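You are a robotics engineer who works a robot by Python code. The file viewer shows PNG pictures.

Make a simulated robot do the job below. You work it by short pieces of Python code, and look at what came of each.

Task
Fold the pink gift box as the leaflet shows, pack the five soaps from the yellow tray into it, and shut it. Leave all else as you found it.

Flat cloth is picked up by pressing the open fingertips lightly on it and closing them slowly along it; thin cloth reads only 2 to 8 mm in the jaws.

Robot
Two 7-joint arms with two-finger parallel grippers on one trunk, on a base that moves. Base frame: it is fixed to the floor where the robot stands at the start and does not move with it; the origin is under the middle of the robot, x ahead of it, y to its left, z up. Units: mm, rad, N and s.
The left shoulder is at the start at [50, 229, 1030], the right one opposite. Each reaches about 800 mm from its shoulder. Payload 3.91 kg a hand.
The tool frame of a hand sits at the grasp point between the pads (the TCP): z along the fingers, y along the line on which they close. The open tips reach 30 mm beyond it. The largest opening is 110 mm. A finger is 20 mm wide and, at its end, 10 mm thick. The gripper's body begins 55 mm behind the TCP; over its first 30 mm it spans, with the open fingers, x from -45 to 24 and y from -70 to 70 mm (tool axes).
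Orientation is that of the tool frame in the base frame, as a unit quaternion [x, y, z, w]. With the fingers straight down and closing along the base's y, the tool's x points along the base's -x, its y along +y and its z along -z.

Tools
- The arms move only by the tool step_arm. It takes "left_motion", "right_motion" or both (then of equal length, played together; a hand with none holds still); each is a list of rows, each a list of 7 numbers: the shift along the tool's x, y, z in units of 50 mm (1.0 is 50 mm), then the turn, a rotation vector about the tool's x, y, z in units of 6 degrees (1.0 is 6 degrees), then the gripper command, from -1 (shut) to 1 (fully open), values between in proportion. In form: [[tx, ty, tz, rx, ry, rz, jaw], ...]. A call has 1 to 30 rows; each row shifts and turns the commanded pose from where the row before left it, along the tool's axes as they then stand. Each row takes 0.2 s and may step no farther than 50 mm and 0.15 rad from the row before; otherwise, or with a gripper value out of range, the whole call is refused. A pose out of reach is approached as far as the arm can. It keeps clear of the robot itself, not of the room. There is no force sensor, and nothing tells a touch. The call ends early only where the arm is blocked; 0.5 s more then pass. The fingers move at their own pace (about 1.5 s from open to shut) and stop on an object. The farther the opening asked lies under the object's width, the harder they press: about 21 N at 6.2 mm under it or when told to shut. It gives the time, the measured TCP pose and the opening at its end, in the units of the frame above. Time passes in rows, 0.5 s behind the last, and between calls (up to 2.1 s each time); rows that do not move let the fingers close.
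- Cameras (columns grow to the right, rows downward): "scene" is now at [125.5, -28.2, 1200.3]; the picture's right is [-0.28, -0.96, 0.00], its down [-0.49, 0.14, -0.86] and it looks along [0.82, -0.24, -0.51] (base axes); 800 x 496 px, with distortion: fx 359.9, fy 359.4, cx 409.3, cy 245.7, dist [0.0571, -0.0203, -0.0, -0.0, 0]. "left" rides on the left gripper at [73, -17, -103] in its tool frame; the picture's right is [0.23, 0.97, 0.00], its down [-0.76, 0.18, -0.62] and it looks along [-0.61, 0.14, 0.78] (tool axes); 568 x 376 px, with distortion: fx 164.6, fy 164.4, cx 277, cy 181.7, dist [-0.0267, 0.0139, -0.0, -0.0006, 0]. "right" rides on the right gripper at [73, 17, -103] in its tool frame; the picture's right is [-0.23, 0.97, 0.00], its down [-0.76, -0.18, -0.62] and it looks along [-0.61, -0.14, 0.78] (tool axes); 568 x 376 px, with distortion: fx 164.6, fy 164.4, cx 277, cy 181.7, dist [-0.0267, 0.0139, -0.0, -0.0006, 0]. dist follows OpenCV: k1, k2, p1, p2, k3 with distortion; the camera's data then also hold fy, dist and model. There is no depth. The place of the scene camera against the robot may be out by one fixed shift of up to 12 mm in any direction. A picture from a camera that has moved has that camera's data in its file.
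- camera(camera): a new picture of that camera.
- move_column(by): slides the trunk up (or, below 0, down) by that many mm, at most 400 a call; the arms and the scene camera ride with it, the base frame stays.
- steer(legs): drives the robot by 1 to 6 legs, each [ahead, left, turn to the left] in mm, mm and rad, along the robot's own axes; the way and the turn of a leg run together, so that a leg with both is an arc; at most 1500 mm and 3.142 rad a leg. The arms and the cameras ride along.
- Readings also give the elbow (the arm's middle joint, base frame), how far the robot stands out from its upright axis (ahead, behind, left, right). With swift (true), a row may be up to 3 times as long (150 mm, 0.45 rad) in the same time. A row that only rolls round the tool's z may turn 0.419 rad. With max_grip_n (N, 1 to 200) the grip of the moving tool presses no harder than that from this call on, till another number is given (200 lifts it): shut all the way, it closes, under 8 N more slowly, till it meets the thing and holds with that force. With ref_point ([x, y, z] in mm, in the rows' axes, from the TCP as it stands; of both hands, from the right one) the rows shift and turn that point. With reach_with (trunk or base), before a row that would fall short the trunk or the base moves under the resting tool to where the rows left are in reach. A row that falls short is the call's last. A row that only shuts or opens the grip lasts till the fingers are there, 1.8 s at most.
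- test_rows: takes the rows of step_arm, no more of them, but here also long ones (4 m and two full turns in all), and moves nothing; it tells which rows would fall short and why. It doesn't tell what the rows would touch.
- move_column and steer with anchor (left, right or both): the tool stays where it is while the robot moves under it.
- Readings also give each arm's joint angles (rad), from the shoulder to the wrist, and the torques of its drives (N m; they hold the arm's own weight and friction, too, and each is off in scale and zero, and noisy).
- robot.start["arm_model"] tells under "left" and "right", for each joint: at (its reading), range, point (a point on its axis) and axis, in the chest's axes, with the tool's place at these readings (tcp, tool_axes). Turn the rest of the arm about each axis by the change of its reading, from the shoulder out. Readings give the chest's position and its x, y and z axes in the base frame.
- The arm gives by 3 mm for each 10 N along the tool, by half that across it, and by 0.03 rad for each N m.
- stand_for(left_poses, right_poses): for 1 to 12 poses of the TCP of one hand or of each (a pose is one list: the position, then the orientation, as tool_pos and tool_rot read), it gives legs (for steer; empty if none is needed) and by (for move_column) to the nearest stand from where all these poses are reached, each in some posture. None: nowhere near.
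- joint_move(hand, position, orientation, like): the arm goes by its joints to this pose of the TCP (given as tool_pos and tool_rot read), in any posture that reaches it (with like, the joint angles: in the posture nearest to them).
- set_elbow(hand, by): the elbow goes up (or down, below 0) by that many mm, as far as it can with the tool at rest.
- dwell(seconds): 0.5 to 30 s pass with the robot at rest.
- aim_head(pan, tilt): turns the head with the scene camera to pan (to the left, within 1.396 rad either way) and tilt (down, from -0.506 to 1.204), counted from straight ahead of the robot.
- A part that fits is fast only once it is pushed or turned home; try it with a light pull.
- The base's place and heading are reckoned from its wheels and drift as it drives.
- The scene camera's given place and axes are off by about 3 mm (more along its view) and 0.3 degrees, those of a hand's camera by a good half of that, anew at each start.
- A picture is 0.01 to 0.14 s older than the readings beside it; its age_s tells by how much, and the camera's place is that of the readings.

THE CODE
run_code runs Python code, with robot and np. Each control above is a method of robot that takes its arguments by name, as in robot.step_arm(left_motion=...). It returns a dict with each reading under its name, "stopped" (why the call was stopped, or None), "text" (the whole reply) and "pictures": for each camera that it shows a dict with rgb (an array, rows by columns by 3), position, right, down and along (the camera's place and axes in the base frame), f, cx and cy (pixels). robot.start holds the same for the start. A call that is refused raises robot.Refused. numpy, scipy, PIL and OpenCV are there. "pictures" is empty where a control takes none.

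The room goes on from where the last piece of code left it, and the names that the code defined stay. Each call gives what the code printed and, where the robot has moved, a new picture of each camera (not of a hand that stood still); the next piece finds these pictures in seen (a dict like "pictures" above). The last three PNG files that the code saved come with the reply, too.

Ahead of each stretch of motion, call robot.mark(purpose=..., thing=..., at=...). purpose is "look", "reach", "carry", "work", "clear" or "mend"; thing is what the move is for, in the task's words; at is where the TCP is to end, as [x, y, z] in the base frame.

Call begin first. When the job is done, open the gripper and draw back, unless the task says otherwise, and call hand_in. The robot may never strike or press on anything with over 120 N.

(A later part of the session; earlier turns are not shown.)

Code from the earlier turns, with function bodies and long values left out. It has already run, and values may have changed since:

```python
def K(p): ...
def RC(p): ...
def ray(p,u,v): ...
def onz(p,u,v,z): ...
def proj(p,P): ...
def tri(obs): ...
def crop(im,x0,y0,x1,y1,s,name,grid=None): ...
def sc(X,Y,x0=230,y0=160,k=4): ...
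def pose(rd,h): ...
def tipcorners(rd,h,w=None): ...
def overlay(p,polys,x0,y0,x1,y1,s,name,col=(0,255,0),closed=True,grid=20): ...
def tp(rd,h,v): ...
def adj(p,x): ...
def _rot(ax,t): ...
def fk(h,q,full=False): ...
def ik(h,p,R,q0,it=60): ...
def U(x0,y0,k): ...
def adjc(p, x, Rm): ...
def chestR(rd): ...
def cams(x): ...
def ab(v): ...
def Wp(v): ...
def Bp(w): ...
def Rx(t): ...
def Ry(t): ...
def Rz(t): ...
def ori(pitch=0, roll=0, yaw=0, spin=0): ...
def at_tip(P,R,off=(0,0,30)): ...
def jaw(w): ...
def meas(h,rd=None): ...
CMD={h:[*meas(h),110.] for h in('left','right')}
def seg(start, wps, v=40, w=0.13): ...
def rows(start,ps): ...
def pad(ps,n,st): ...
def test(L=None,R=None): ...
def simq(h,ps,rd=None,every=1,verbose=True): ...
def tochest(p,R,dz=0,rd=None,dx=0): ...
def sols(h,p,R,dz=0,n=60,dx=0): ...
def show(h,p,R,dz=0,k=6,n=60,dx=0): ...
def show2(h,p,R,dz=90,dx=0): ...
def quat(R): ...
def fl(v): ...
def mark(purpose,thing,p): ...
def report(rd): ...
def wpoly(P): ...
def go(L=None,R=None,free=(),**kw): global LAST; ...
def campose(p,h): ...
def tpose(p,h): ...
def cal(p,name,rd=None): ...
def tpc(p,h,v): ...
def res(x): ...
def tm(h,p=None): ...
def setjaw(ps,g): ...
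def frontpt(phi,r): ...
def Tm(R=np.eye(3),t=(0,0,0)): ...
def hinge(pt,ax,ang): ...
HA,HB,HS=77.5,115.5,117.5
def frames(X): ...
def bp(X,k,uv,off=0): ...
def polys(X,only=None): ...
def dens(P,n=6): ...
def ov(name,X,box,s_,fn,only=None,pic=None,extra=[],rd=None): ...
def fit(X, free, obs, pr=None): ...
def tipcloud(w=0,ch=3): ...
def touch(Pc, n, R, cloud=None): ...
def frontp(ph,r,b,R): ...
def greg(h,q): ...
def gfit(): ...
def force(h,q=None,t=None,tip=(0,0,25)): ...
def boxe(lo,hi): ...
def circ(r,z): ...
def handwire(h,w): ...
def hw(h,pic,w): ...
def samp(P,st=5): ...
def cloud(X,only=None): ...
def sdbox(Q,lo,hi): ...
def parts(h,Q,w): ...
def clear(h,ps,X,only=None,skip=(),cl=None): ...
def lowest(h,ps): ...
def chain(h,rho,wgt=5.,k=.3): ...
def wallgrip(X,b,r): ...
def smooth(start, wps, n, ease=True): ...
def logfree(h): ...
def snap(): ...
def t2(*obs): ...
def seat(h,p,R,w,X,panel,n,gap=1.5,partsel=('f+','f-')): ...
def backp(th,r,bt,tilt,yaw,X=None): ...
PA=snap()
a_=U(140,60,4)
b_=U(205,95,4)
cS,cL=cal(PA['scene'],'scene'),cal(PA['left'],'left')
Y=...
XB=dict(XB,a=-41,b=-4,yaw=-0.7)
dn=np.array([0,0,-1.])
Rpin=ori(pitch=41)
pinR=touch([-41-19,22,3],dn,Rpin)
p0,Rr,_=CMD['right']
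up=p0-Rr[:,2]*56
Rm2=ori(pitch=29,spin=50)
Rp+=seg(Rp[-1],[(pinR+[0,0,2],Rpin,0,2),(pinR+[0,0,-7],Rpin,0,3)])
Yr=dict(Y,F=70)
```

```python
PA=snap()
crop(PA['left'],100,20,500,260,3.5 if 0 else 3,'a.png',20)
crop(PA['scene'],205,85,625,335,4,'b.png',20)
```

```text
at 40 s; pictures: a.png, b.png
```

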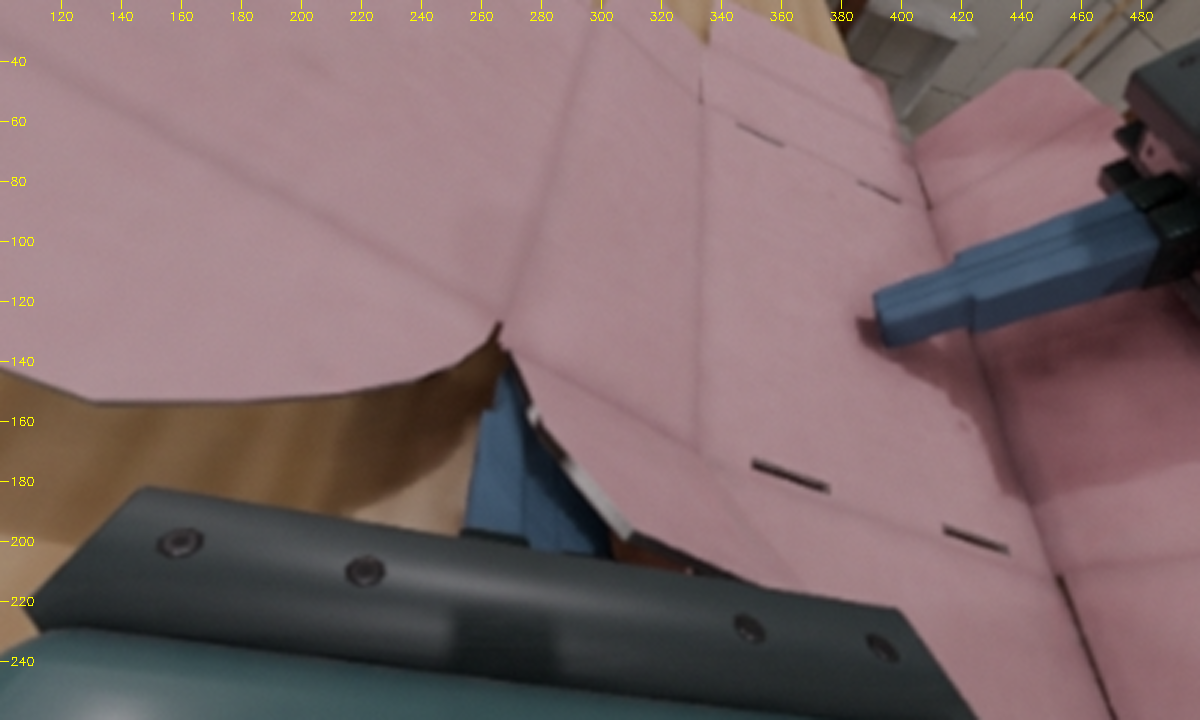

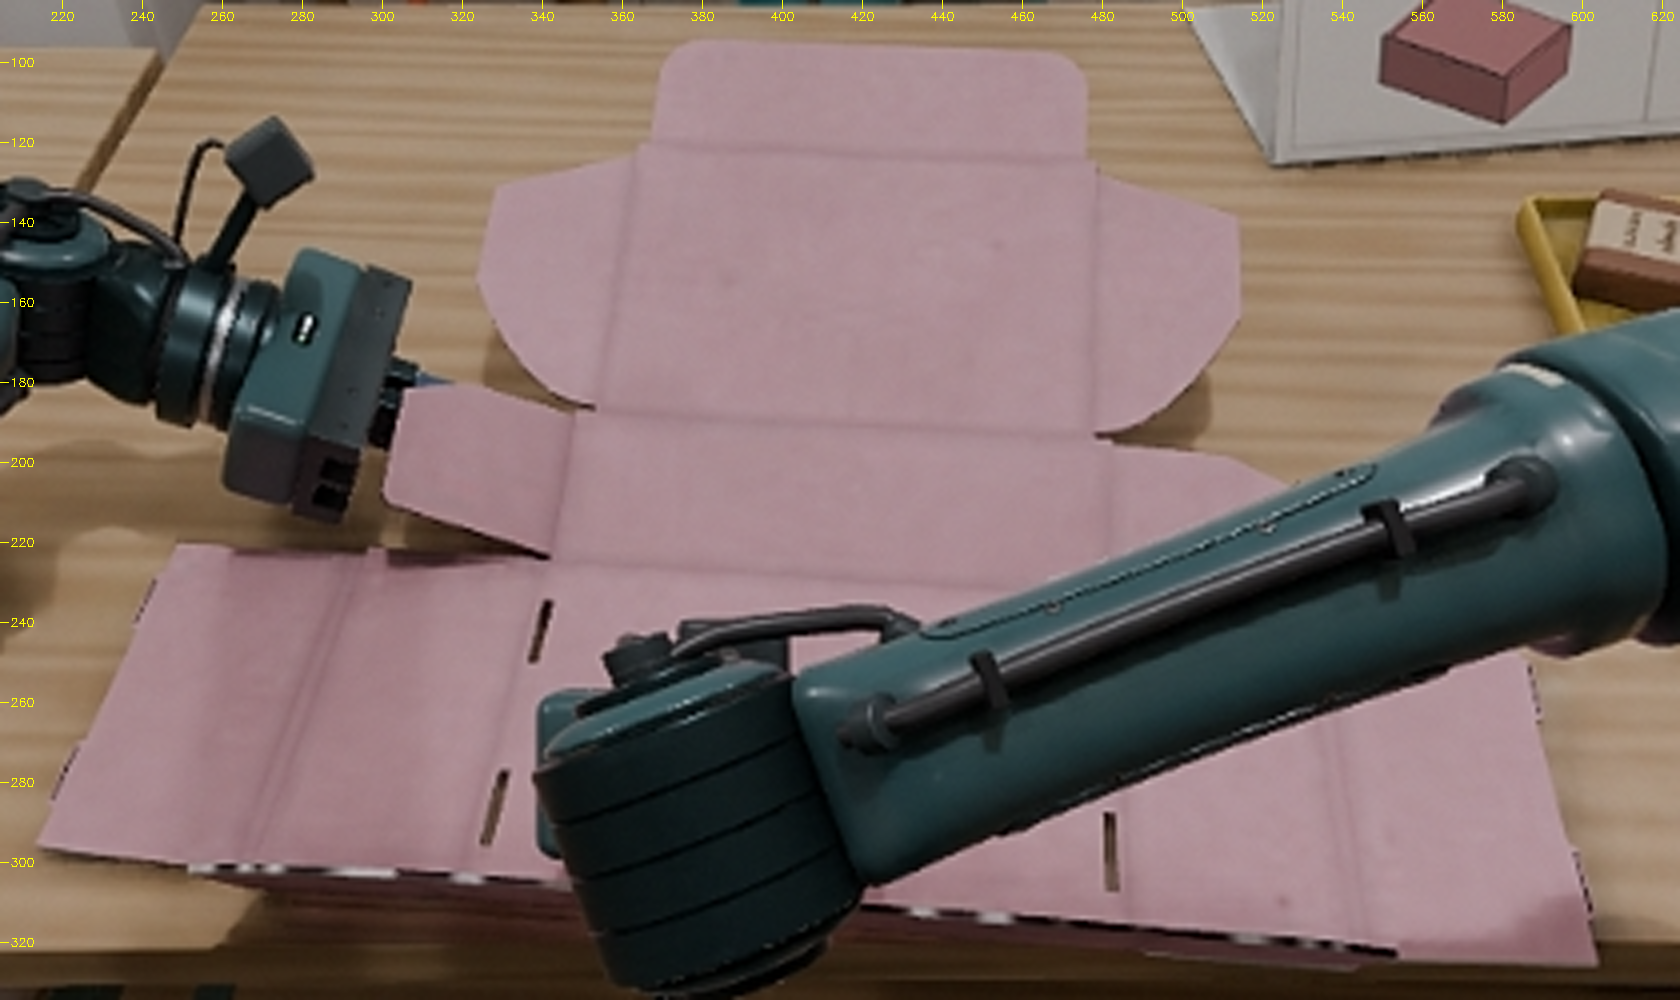

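```python
a_=U(100,20,3); b_=U(205,85,4); cS,cL=cal(PA['scene'],'scene'),cal(PA['left'],'left')
Y=fit(dict(Y),['a','b','z','yaw','pitch','roll','B','lid','eBL','oL','oR'],[(cS,'iL',(-71,269),b_(37,846)),(cS,'iL',(71,269),b_(176,544)),(cS,'iR',(-71,-269),b_(1599,965)),(cS,'base',(78.5,116),b_(549,557)),
 (cS,'lid',(150,108),b_(596,408)),(cS,'lid',(150,-108),b_(1095,434)),(cS,'fL',(268,171),b_(496,186)),(cS,'fR',(268,-171),b_(1238,217)),(cS,'fL',(215,171),b_(477,275)),(cS,'fR',(215,-171),b_(1241,315)),(cS,'base',(56,112),b_(547,600)),(cS,'base',(25,112),b_(533,662)),(cS,'base',(-25,112),b_(503,771)),(cS,'base',(-56,112),b_(485,845)),(cS,'base',(-25,-112),b_(1109,813)),(cS,'base',(-56,-112),b_(1113,891)),(cS,'eBL',(144.5,163),b_(478,384)),(cS,'eBL',(131,188),b_(403,391)),
 (cL,'lid',(150,108),a_(501,321)),(cL,'base',(56,112),a_(752,463)),(cL,'base',(25,112),a_(829,489)),(cL,'base',(-25,112),a_(943,528)),(cL,'base',(-56,112),a_(1008,552)),(cL,'base',(56,-112),a_(737,123)),(cL,'base',(-56,-112),a_(901,201)),(cL,'eBL',(144.5,163),a_(540,415)),(cL,'eBL',(131,188),a_(635,532))])
q,R=tm('left',PA['left']); Tb=np.linalg.inv(frames(Y)['B'])
print('corners',bp(Y,'base',(HA,116)),bp(Y,'base',(HA,-116)),bp(Y,'base',(-HA,116)),bp(Y,'base',(-HA,-116)))
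for v in([10,10,30],[10,-10,30],[10,15,8],[10,-15,8]): print(v,(Tb@np.r_[q+R@v,1])[:3].round(1))
print(clear('left',(q,R,0),Y)[:5]); q,R=tm('right',PA['right']); print(lowest('right',(q,R,0)),clear('right',(q,R,0),Y)[:4])
```

```text
{'a': np.float64(-42.8), 'b': np.float64(0.9), 'z': np.float64(7.6), 'yaw': np.float64(-5.0), 'pitch': np.float64(-4.9), 'roll': np.float64(0.1), 'B': np.float64(14.3), 'lid': np.float64(-1.0), 'eBL': np.float64(34.3), 'oL': np.float64(1.0), 'oR': np.float64(1.9)} res [-0.4  0.4  0.5 -0.3  0.1  0.1  0.2  0.  -0.8  0.3  0.1  1.  -0.4 -0.7  0.6  0.6 -0.5  0.6  0.5  0.6  0.3  0.1 -0.1  0.   0.5 -0.1  0.3 -0.1  0.5  0.4  0.3
  0.3 -2.5 -1.1 -0.1 -1.2 -0.1 -0.9 -0.7 -0.4 -0.5 -0.1 -0.3  0.2  0.1 -0.2 -0.1 -0.9  0.3 -0.4 -0.3  2.6  0.4 -1.3]
corners [ 44.16  109.819  14.535] [  24.128 -121.314   13.958] [-109.689  123.186    1.236] [-129.721 -107.947    0.659]
[10, 10, 30] [124.5 111.4  -2.7]
[10, -10, 30] [143.3 113.1  -9.2]
[10, 15, 8] [121.1 130.9   8. ]
[10, -15, 8] [149.3 133.5  -1.8]
[(1.0, 'f+', 'B'), (1.2, 'f+', 'eBL'), (4.1, 'f-', 'B'), (4.1, 'f-', 'eBL'), (8.4, 'body', 'eBL')]
{'body': 60, 'cam': 41, 'wrist': 124, 'tip': np.float64(7.4)} [(1.8, 'f-', 'base'), (2.2, 'f+', 'base'), (10.9, 'body', 'F'), (25.6, 'wrist', 'F')]
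at 40 s; pictures: none, as the robot has not moved
```

```python
XB=dict(XB,a=-42.8,b=0.9,yaw=-5.0,z=1.5)
def backc(th,r,bt,tilt,yaw,X=None,v=(10,10,30)):
    X=dict(X or XB,B=th); T=frames(X)['B']; R=ori(roll=-(90-tilt),yaw=yaw,spin=90)
    return (T@[HA+r,bt,-2.2,1])[:3]-R@np.array(v,float),R,0
t1=backc(46,48,108,19,-3); print(CMD['left'][0],t1[0],lowest('left',t1),clear('left',t1,dict(XB,B=46,eBL=20))[:5])
Lp=seg(CMD['left'],[(*backc(33,48,110,22,-1),2),(*t1,3)])
Rp=seg(CMD['right'],[(CMD['right'][0]+[0,0,-4],Rpin,0,3)])
print([p[0].round(1) for p in Lp])
mark("work","pink gift box: back wall",t1[0])
rd=go(L=Lp,R=Rp); print(force('right'),force('left'))
PA=snap()
crop(PA['left'],100,20,500,260,3,'a.png',20)
crop(PA['scene'],205,65,625,335,4,'b.png',20)
```

```text
[ 98.    132.406  34.202] [ 90.252 129.745  34.812] {'body': 12, 'cam': 123, 'wrist': 45, 'tip': np.float64(15.6)} [(-0.7, 'f+', 'eBL'), (0.5, 'f+', 'B'), (5.6, 'body', 'eBL'), (7.2, 'f-', 'B'), (7.2, 'f-', 'eBL')]
[array([ 96.9, 132. ,  31. ]), array([ 95.8, 131.5,  27.8]), array([ 94. , 130.9,  30.1]), array([ 92.1, 130.3,  32.5]), array([ 90.3, 129.7,  34.8])]
t 41.2 stopped None
left tcp [ 91.2 132.9  34.9] err [1.  3.2 0. ] rot [ 0.3 -0.3  0.4] w 0.0 q [ 1.08  0.46 -1.21  0.69 -0.68  1.36 -1.78] tau [17.48, -2.36, 6.4, 7.88, 2.9, 0.77, -0.06]
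right tcp [-71.   22.8  31.1] err [0.8 0.8 9.8] rot [ 0.  -1.8 -0.4] w 0.2 q [ 1.38  0.16 -1.87  1.94  0.56 -1.59  1.94] tau [2.29, -0.73, -1.03, 0.87, 2.51, 1.46, -0.08]
[ -0.2   2.7 -24.1] [-1.7 -6.1  7.7]
at 41 s; pictures: scene, right, left, a.png, b.png
```

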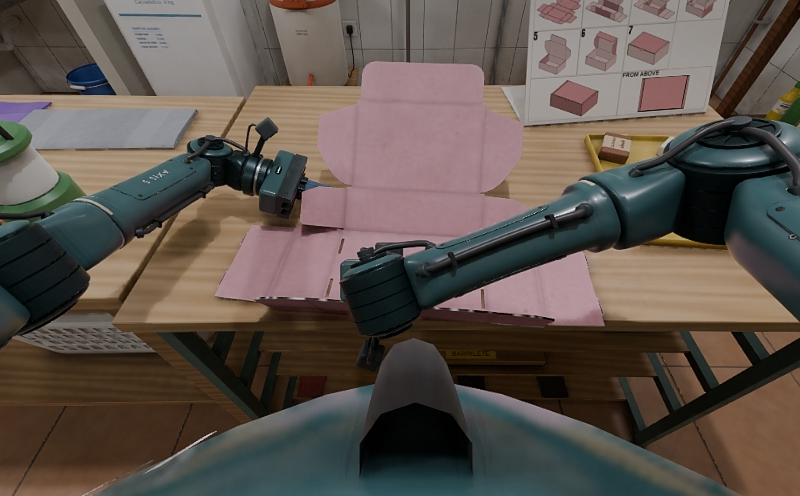

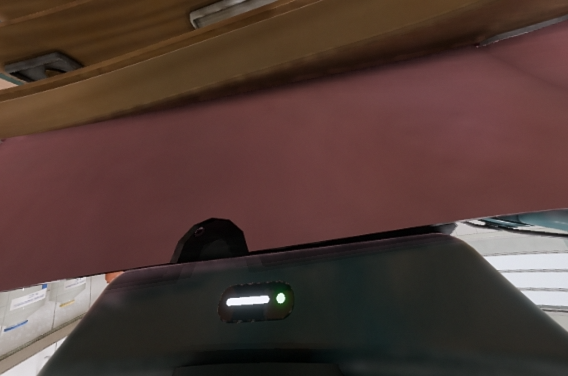

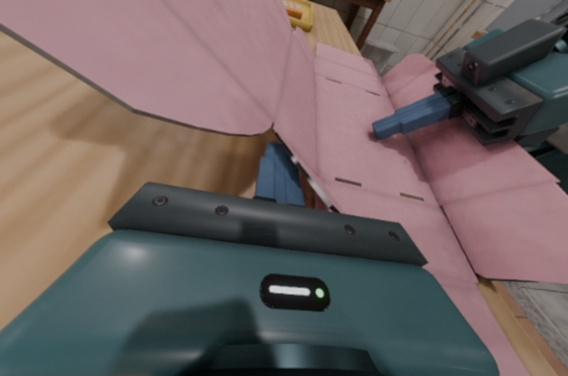

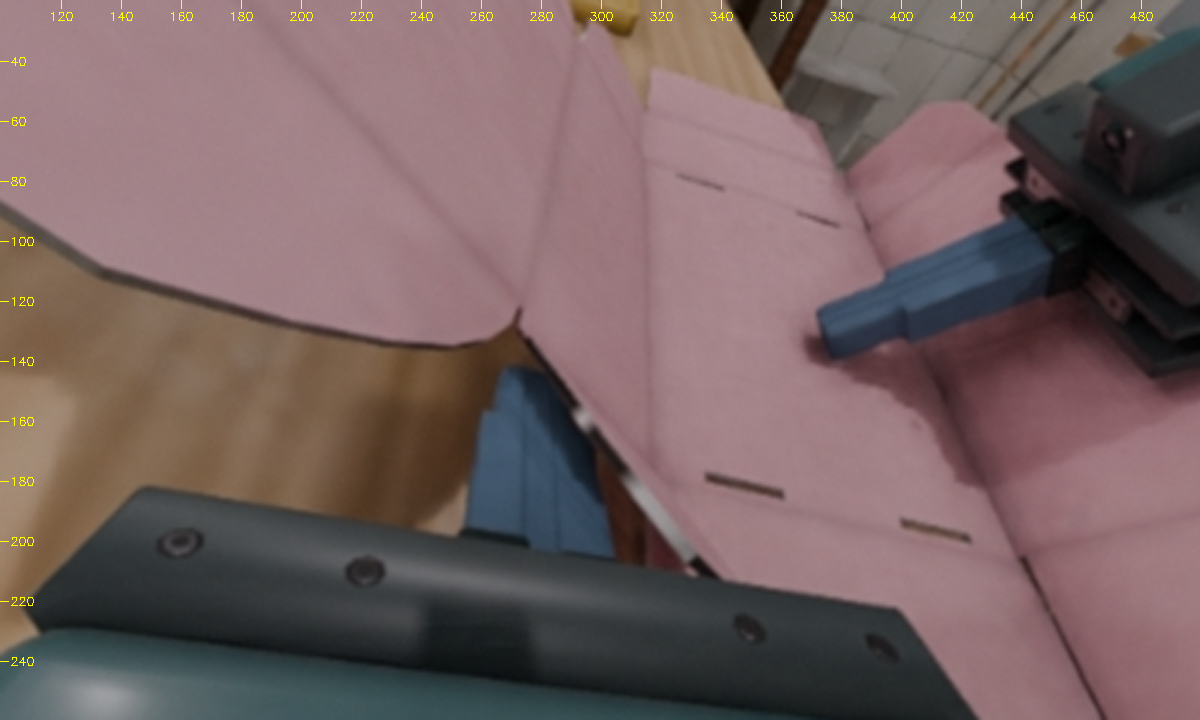

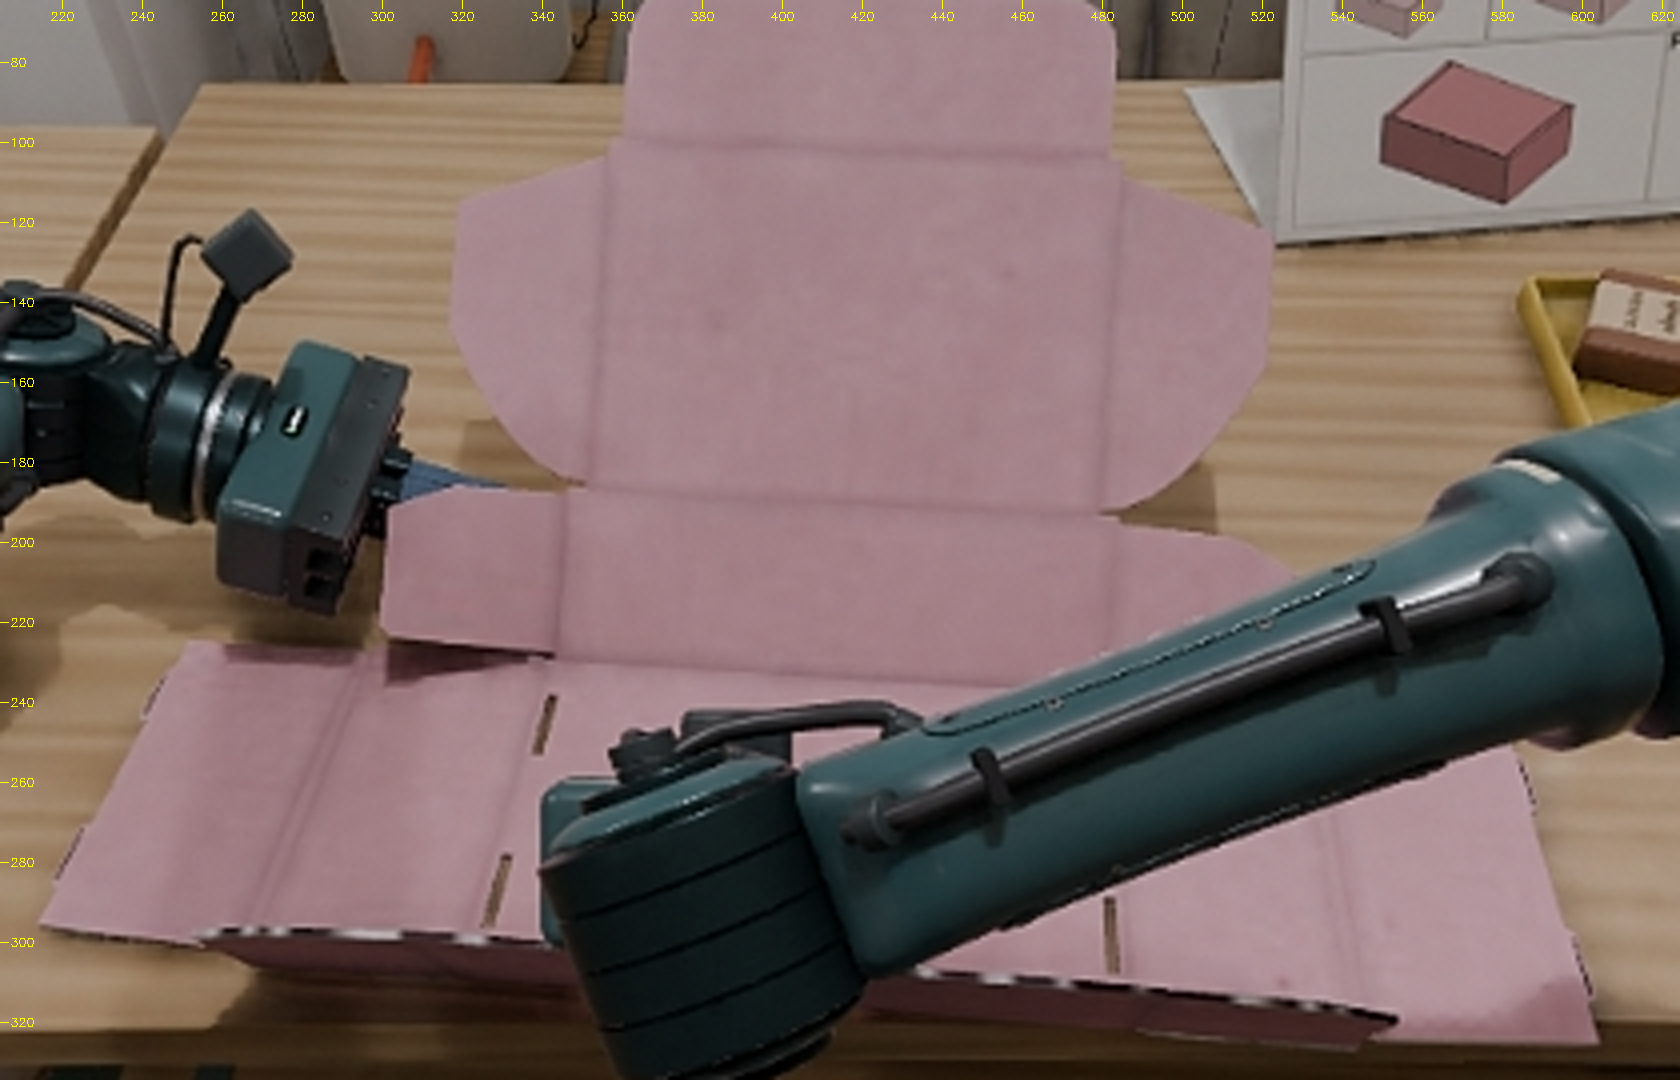

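```python
a_=U(100,20,3); b_=U(205,65,4); cS,cL=cal(PA['scene'],'scene'),cal(PA['left'],'left')
Y=fit(dict(Y,B=40),['a','b','z','yaw','pitch','roll','B','lid','eBL'],[(cS,'iL',(-71,269),b_(40,925)),(cS,'iL',(71,269),b_(188,642)),(cS,'iR',(-71,-269),b_(1601,1043)),
 (cS,'lid',(150,108),b_(587,483)),(cS,'lid',(150,-108),b_(1100,512)),(cS,'fL',(268,171),b_(459,204)),(cS,'fR',(268,-171),b_(1276,233)),(cS,'base',(56,112),b_(553,696)),(cS,'base',(25,112),b_(538,754)),(cS,'base',(-25,112),b_(507,854)),(cS,'base',(-56,112),b_(488,926)),(cS,'base',(-25,-112),b_(1109,897)),(cS,'base',(-56,-112),b_(1113,973)),(cS,'eBL',(144.5,163),b_(455,487)),(cS,'eBL',(131,188),b_(389,512)),
 (cL,'lid',(150,108),a_(521,309)),(cL,'base',(56,112),a_(706,477)),(cL,'base',(25,112),a_(784,494)),(cL,'base',(-25,112),a_(901,522)),(cL,'base',(-56,112),a_(970,538)),(cL,'base',(56,-112),a_(677,176)),(cL,'base',(-56,-112),a_(841,226))])
q,R=tm('left',PA['left']); Tb=np.linalg.inv(frames(Y)['B'])
for v in([10,10,30],[10,7,30],[10,15,8]): print(v,(Tb@np.r_[q+R@v,1])[:3].round(1))
print(clear('left',(q,R,0),Y)[:5])
XB=dict(XB,a=Y['a'],b=Y['b'],yaw=Y['yaw'])
sched=[(52,53,106,18,-7),(62,58,103,18,-10),(73,61,101,18,-13),(84,61,99,19,-16),(95,59,98,21,-17),(105,57,97,23,-17),(114,56,96,26,-15),(122,55,95,30,-13),(128,55,94,33,-12),(132,55,94,35,-11)]
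def backp(th,r,bt,tilt,yaw,X=None):
    X=dict(X or XB,B=th); T=frames(X)['B']; R=ori(roll=-(90-tilt),yaw=yaw,spin=90); n=T[:3,2]
    p=at_tip((T@[HA+r,bt,-12,1])[:3],R); return seat('left',p,R,0,X,'B',n),R,0
Lb=[backp(*s_) for s_ in sched]; qR,RR=tm('right',PA['right'])
for s_,p in zip(sched,Lb):
    Xs=dict(XB,B=s_[0]); c=[t for t in clear('left',p,Xs) if t[2]!='B' and t[1][0]!='f'][:2]; e=[t for t in clear('left',p,Xs,['eBL'])][:1]
    print(s_[0],p[0].round(),c,e,clear('right',(qR,RR,0),Xs,['lid','tk','fL','fR','B'])[:1])
```

```text
{'a': np.float64(-42.9), 'b': np.float64(0.8), 'z': np.float64(2.2), 'yaw': np.float64(-4.8), 'pitch': np.float64(-0.1), 'roll': np.float64(0.0), 'B': np.float64(41.2), 'lid': np.float64(-2.4), 'eBL': np.float64(35.5)} res [-1.1  0.9 -0.   0.2  0.4 -0.  -0.9  1.3  0.4  1.2 -1.  -0.5 -0.   1.3 -0.1  0.3 -0.4  0.2  0.1  0.8 -0.2  0.3  0.6  0.7  0.6  0.1 -0.4 -0.8 -0.1 -0.8 -0.5
 -1.3 -1.4 -0.  -1.   0.4 -0.1  0.3  0.4  0.4 -0.7 -1.6 -0.1 -1.2]
[10, 10, 30] [123.9 110.2  -1.2]
[10, 7, 30] [126.1 110.3  -3.1]
[10, 15, 8] [124.3 130.8   8.1]
[(0.4, 'f+', 'B'), (0.6, 'f+', 'eBL'), (6.1, 'f-', 'B'), (6.1, 'f-', 'eBL'), (11.2, 'body', 'eBL')]
52 [ 93. 124.  42.] [(4.1, 'body', 'eBL'), (19.7, 'body', 'fL')] [(-6.9, 'f+', 'eBL')] [(78.5, 'f-', 'B')]
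62 [ 89. 121.  55.] [(4.8, 'body', 'eBL'), (16.1, 'body', 'fL')] [(-3.1, 'f+', 'eBL')] [(78.5, 'f-', 'B')]
73 [ 80. 120.  65.] [(7.9, 'body', 'eBL'), (14.4, 'body', 'fL')] [(-1.4, 'f+', 'eBL')] [(78.5, 'f-', 'B')]
84 [ 69. 119.  71.] [(11.4, 'body', 'eBL'), (13.1, 'body', 'fL')] [(1.0, 'f+', 'eBL')] [(78.3, 'f-', 'B')]
95 [ 57. 118.  72.] [(11.7, 'body', 'fL'), (13.8, 'body', 'eBL')] [(1.6, 'f+', 'eBL')] [(75.7, 'f-', 'B')]
105 [ 47. 118.  71.] [(9.6, 'body', 'fL'), (15.4, 'body', 'eBL')] [(3.4, 'f+', 'eBL')] [(70.9, 'f-', 'B')]
114 [ 38. 117.  71.] [(3.5, 'body', 'fL'), (15.4, 'body', 'eBL')] [(3.3, 'f+', 'eBL')] [(59.9, 'body', 'lid')]
122 [ 30. 116.  70.] [(2.9, 'body', 'fL'), (18.9, 'body', 'eBL')] [(4.5, 'f+', 'eBL')] [(39.6, 'body', 'lid')]
128 [ 24. 114.  69.] [(7.4, 'body', 'fL'), (23.8, 'body', 'eBL')] [(6.4, 'f+', 'eBL')] [(23.7, 'body', 'lid')]
132 [ 20. 114.  68.] [(9.7, 'body', 'fL'), (27.3, 'body', 'eBL')] [(7.2, 'f+', 'eBL')] [(8.7, 'wrist', 'tk')]
at 41 s; pictures: none, as the robot has not moved
```

```python
Lb1=seg(CMD['left'],[(*Lb[0],2),(*Lb[1],2),(*Lb[2],2),(*Lb[3],2),(*backp(90,60,98,20,-17),1)])
mark("work","pink gift box: back wall",Lb1[-1][0])
rd=go(L=Lb1); print(force('right'),force('left'))
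PA=snap()
crop(PA['left'],160,0,500,260,3.5 if 0 else 4,'a.png',20)
crop(PA['scene'],205,0,625,335,3,'b.png',20)
```

```text
t 43.4 stopped None
left tcp [ 64.2 117.5  73.9] err [ 1.9 -0.4  2.1] rot [-0.3 -0.3  0.2] w 0.0 q [ 1.16  0.44 -1.24  0.7  -0.7   1.57 -1.78] tau [14.6, -0.98, 4.18, 5.07, 1.43, 0.95, -0.15]
right tcp [-70.1  22.1  31.3] err [ 1.8  0.1 10. ] rot [-0.1 -1.8 -0.5] w 0.2 q [ 1.38  0.16 -1.87  1.94  0.56 -1.59  1.94] tau [2.21, -1.38, -0.49, 1.54, 2.48, 1.67, -0.06]
[ -1.6   3.6 -22.9] [-4.1 -1.9  1.7]
at 43 s; pictures: scene, left, a.png, b.png
```

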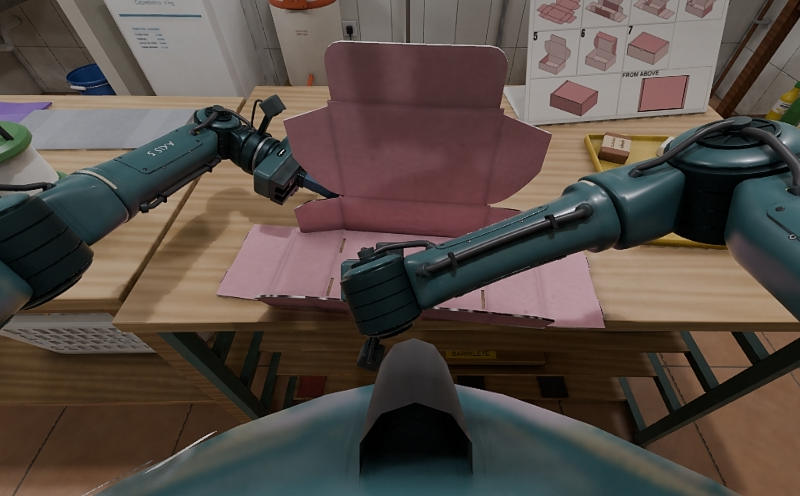

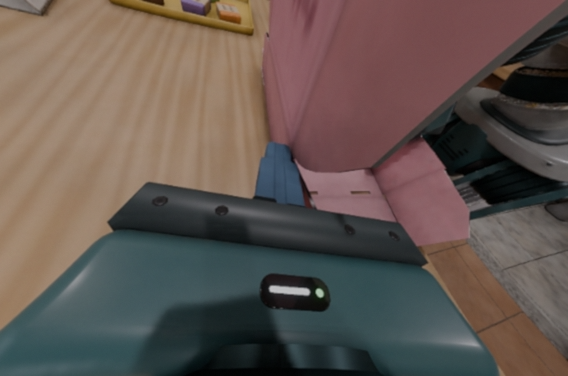

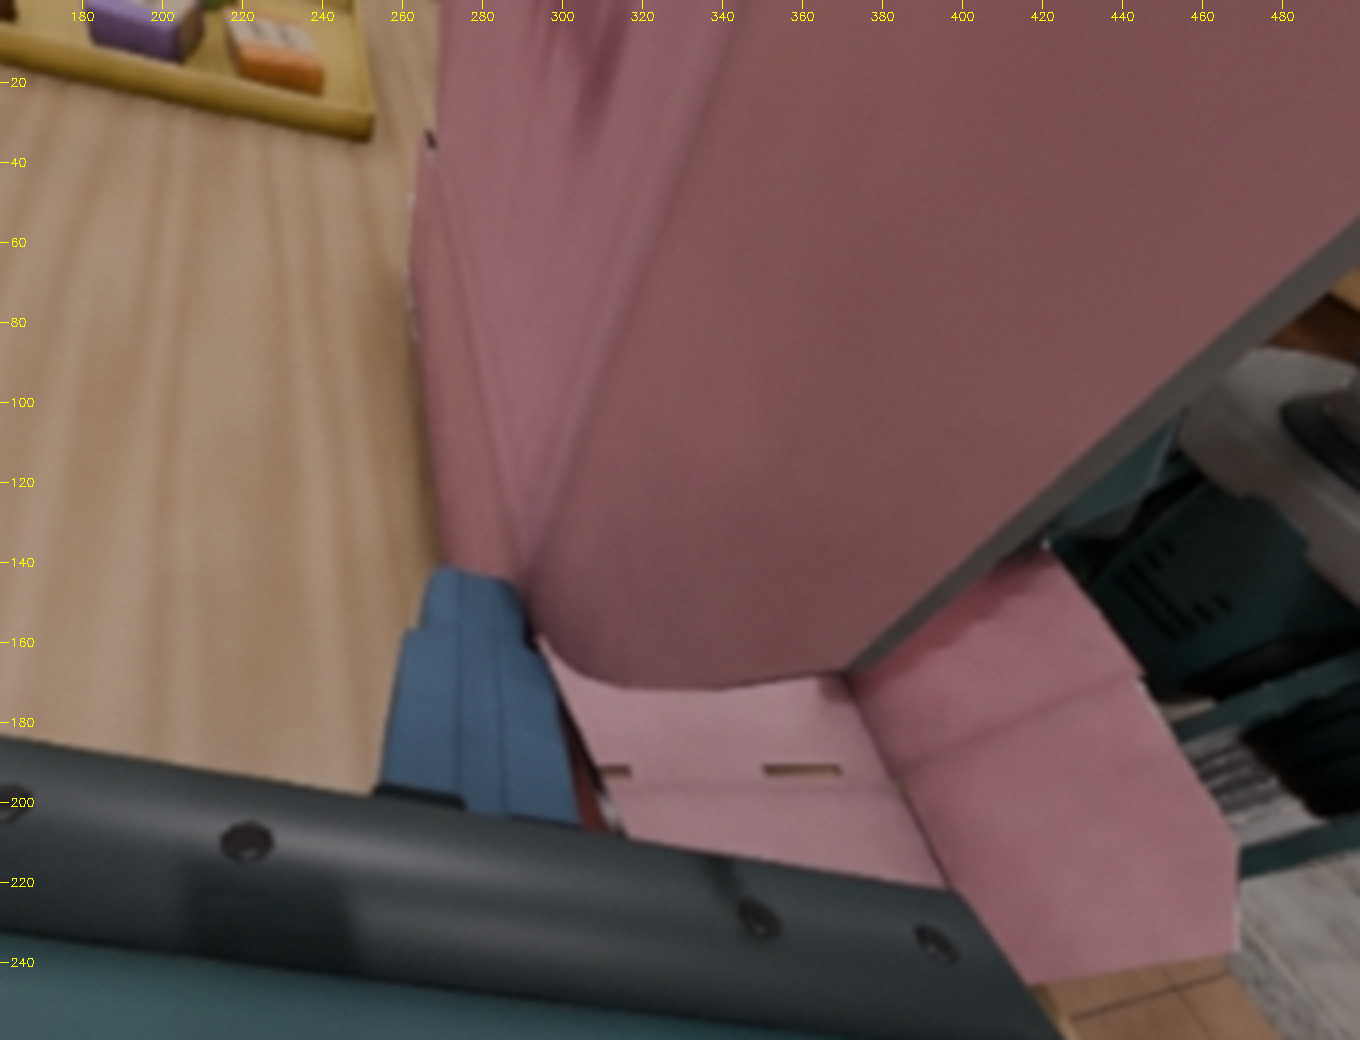

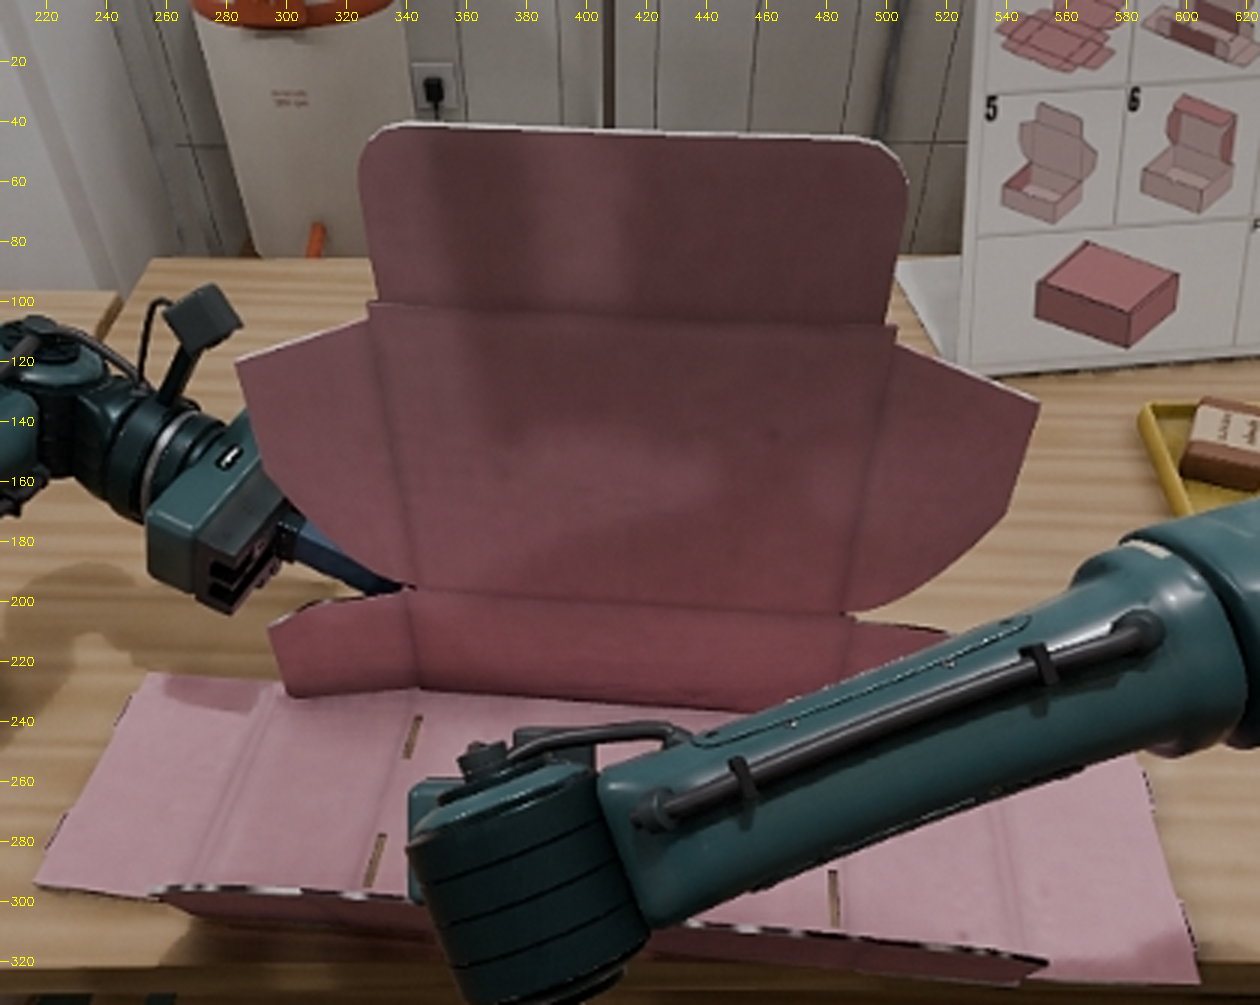

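```python
b_=U(205,0,3); cS,cL=cal(PA['scene'],'scene'),cal(PA['left'],'left')
Y=fit(dict(Y,B=88,eBL=10,z=2.5,pitch=0,roll=0),['a','b','yaw','B','lid','eBL'],[(cS,'iL',(-71,269),b_(33,883)),(cS,'iL',(71,269),b_(147,673)),(cS,'iR',(-71,-269),b_(1199,982)),
 (cS,'lid',(150,108),b_(417,586)),(cS,'lid',(150,-108),b_(841,612)),(cS,'fL',(268,171),b_(235,361)),(cS,'fR',(268,-171),b_(1040,403)),(cS,'base',(56,112),b_(419,716)),(cS,'base',(25,112),b_(407,758)),(cS,'base',(-25,112),b_(382,834)),(cS,'base',(-56,112),b_(369,887)),(cS,'base',(-25,-112),b_(832,870)),(cS,'eBL',(144.5,163),b_(317,602)),(cS,'eBL',(131,188),b_(268,627))])
ov('scene',Y,(270,170,400,260),10,'a.png',pic=PA['scene'],only=['eBL','B','oL'])
crop(PA['scene'],270,170,400,260,10,'b.png')
```

```text
{'a': np.float64(-42.2), 'b': np.float64(-0.5), 'yaw': np.float64(-5.6), 'B': np.float64(86.7), 'lid': np.float64(2.1), 'eBL': np.float64(16.3)} res [-0.6  0.   0.2 -0.5  1.6 -0.1  0.1 -0.7  0.1 -0.2  0.4  0.   0.7 -0.1 -0.2 -0.4 -0.5 -0.1  0.3 -0.1 -0.6 -0.5  0.9  0.1 -2.2 -0.2 -0.7  0.1]
at 43 s; pictures: a.png, b.png
```

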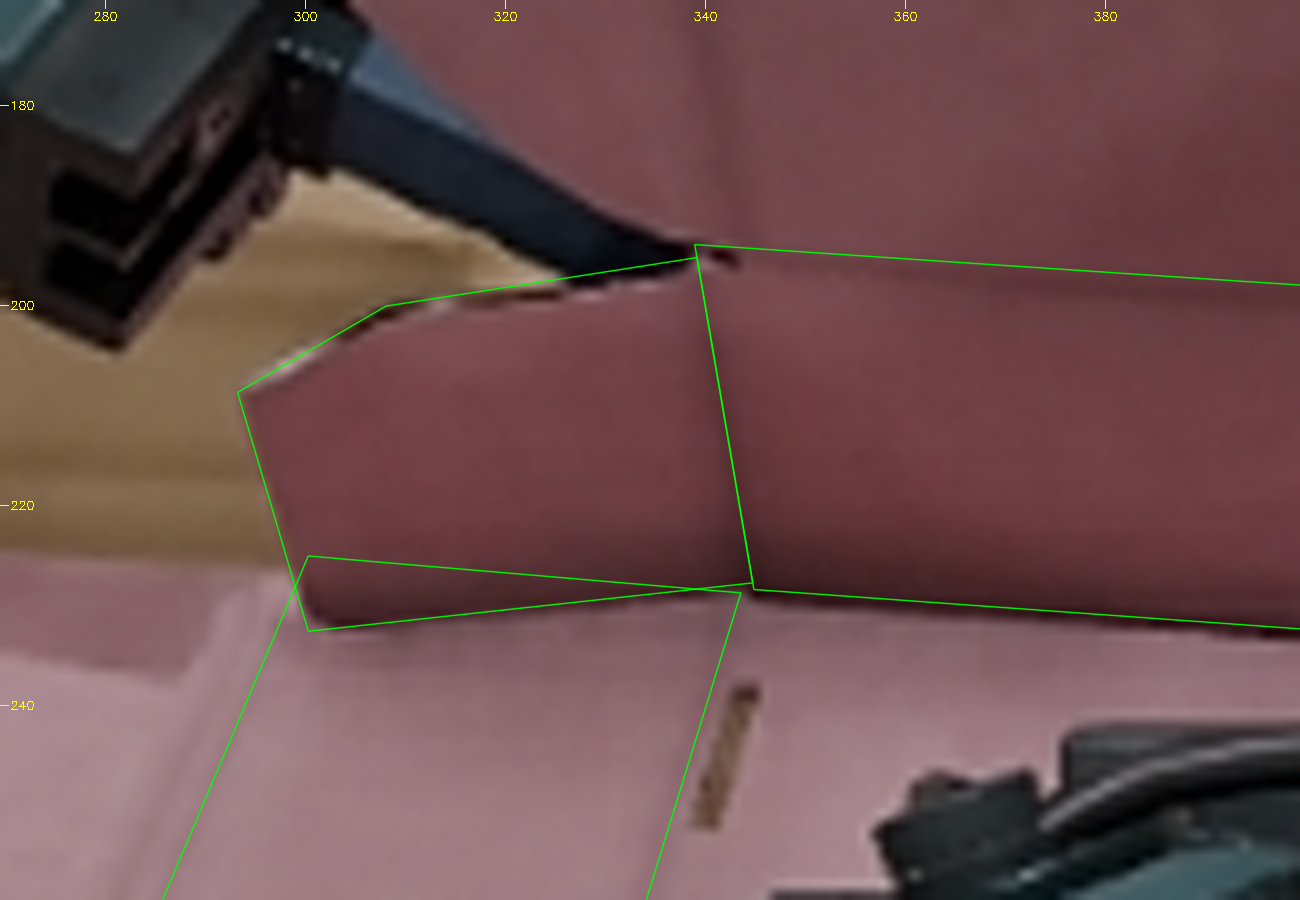

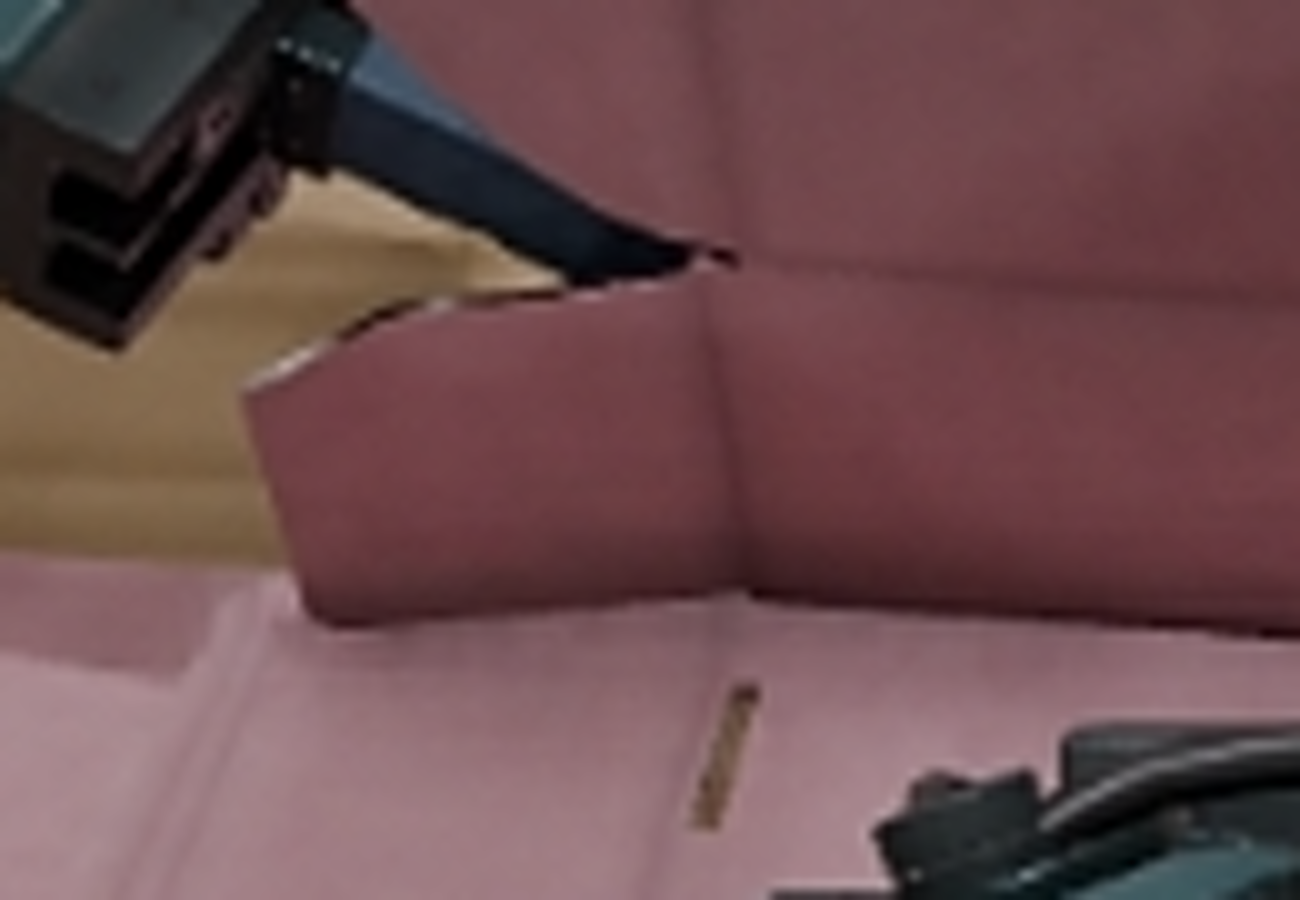

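```python
XB=dict(XB,a=Y['a'],b=Y['b'],yaw=Y['yaw'])
sched=[(100,58,97,22,-17),(110,56,96,25,-16),(119,55,95,29,-14),(126,55,94,32,-12),(131,55,94,34,-11),(135,55,94,36,-10)]
Lb=[backp(*s_) for s_ in sched]
Lb2=seg(CMD['left'],[(*Lb[0],2),(*Lb[1],2),(*Lb[2],2),(*Lb[3],1),(*Lb[4],1),(*Lb[5],1)])
mark("work","pink gift box: back wall",Lb2[-1][0])
rd=go(L=Lb2); print(force('right'),force('left'))
PA=snap()
crop(PA['scene'],205,100,625,400,3,'b.png',20)
```

```text
t 45.6 stopped None
left tcp [ 20.  115.5  70.4] err [1.1 3.2 3.2] rot [-1.8 -0.2 -0.7] w 0.0 q [ 1.16  0.71 -1.32  1.3  -0.89  1.19 -1.45] tau [12.95, -2.66, 5.68, 6.99, 1.72, 0.75, 0.17]
right tcp [-73.4  21.   30.6] err [-1.6 -1.   9.3] rot [-0.1 -1.3 -0.1] w 0.2 q [ 1.38  0.16 -1.87  1.95  0.57 -1.59  1.93] tau [4.24, -0.52, 0.44, -0.74, 1.55, 1.64, -0.04]
[  5.    5.1 -23.7] [-5.6 -5.3  1.2]
at 46 s; pictures: scene, right, left, b.png
```

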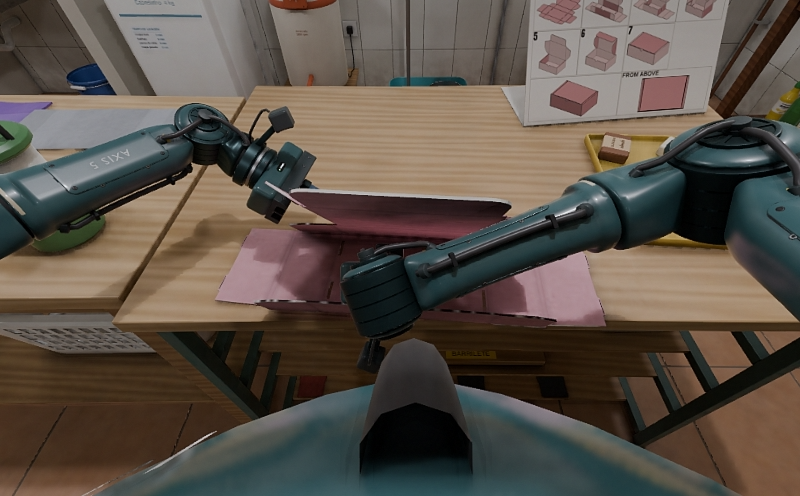

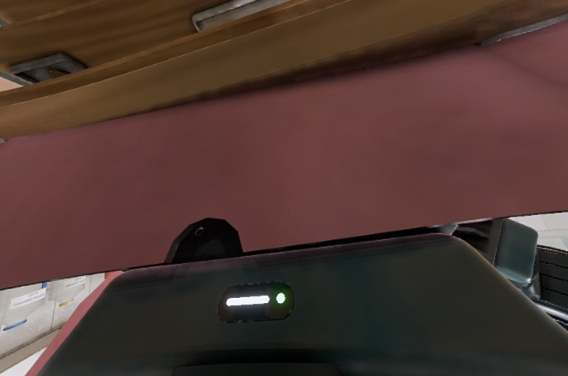

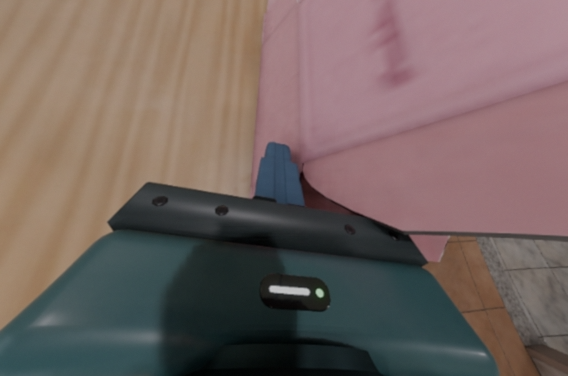

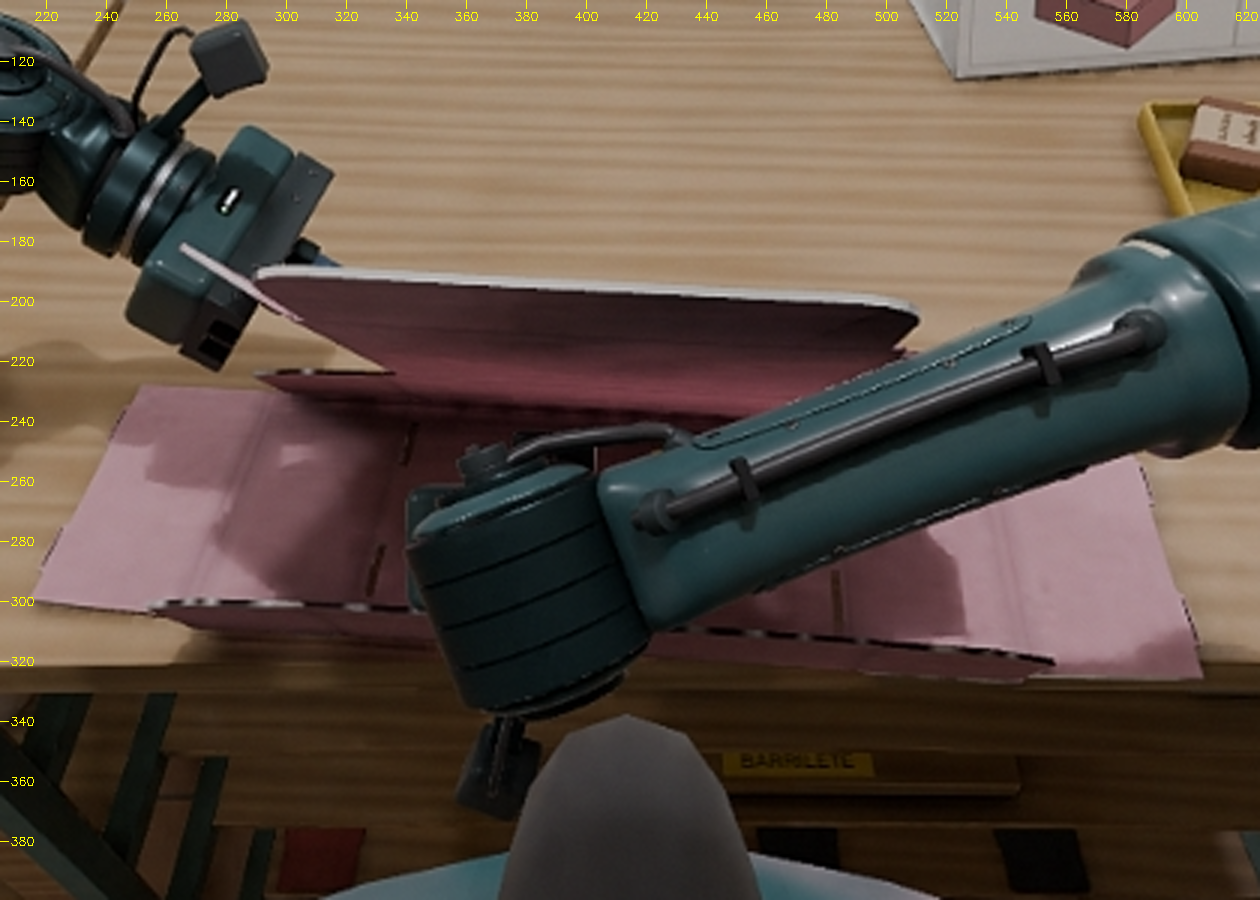

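```python
b_=U(205,100,3); cS,cL=cal(PA['scene'],'scene'),cal(PA['left'],'left')
Y=fit(dict(Y,B=122,fL=-30),['a','b','yaw','B','lid','eBL','fL'],[(cS,'iL',(-71,269),b_(33,599)),(cS,'iL',(71,269),b_(138,388)),(cS,'iR',(-71,-269),b_(1202,679)),
 (cS,'fL',(268,171),b_(184,246)),(cS,'fL',(294,108),b_(300,320)),(cS,'base',(56,112),b_(414,422)),(cS,'base',(25,112),b_(403,465)),(cS,'base',(-25,112),b_(382,544)),(cS,'base',(-25,-112),b_(836,572)),(cS,'eBL',(131,188),b_(255,375)),(cS,'tk',(357,98),b_(262,270)),(cS,'tk',(357,-98),b_(912,307)),(cL,'lid',(150,108),(302,162))])
ov('scene',Y,(230,140,540,300),4,'a.png',pic=PA['scene'],only=['eBL','B','lid','fL','tk'])
ov('left',Y,(200,0,568,300),3,'b.png',pic=PA['left'],only=['eBL','B','lid','fL'])
q,R=tm('left',PA['left']); print(clear('left',(q,R,0),Y)[:5]); print(clear('left',(q,R,0),dict(Y,fL=0))[:3])
```

```text
{'a': np.float64(-45.8), 'b': np.float64(-0.8), 'yaw': np.float64(-4.5), 'B': np.float64(127.0), 'lid': np.float64(-1.3), 'eBL': np.float64(0.8), 'fL': np.float64(-27.8)} res [-2.1 -0.2  0.7 -1.9  1.8 -0.4  0.2  0.1 -0.7 -1.6  0.4 -0.   0.1  0.1  0.1 -0.5  0.4  0.  -1.1 -0.1 -1.   0.9  2.6  0.  -0.2  1.5]
[(-1.8, 'body', 'fL'), (2.0, 'f+', 'B'), (5.9, 'f+', 'eBL'), (6.6, 'f+', 'fL'), (9.0, 'f-', 'B')]
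[(2.0, 'f+', 'B'), (4.5, 'body', 'fL'), (5.9, 'f+', 'eBL')]
at 46 s; pictures: a.png, b.png
```

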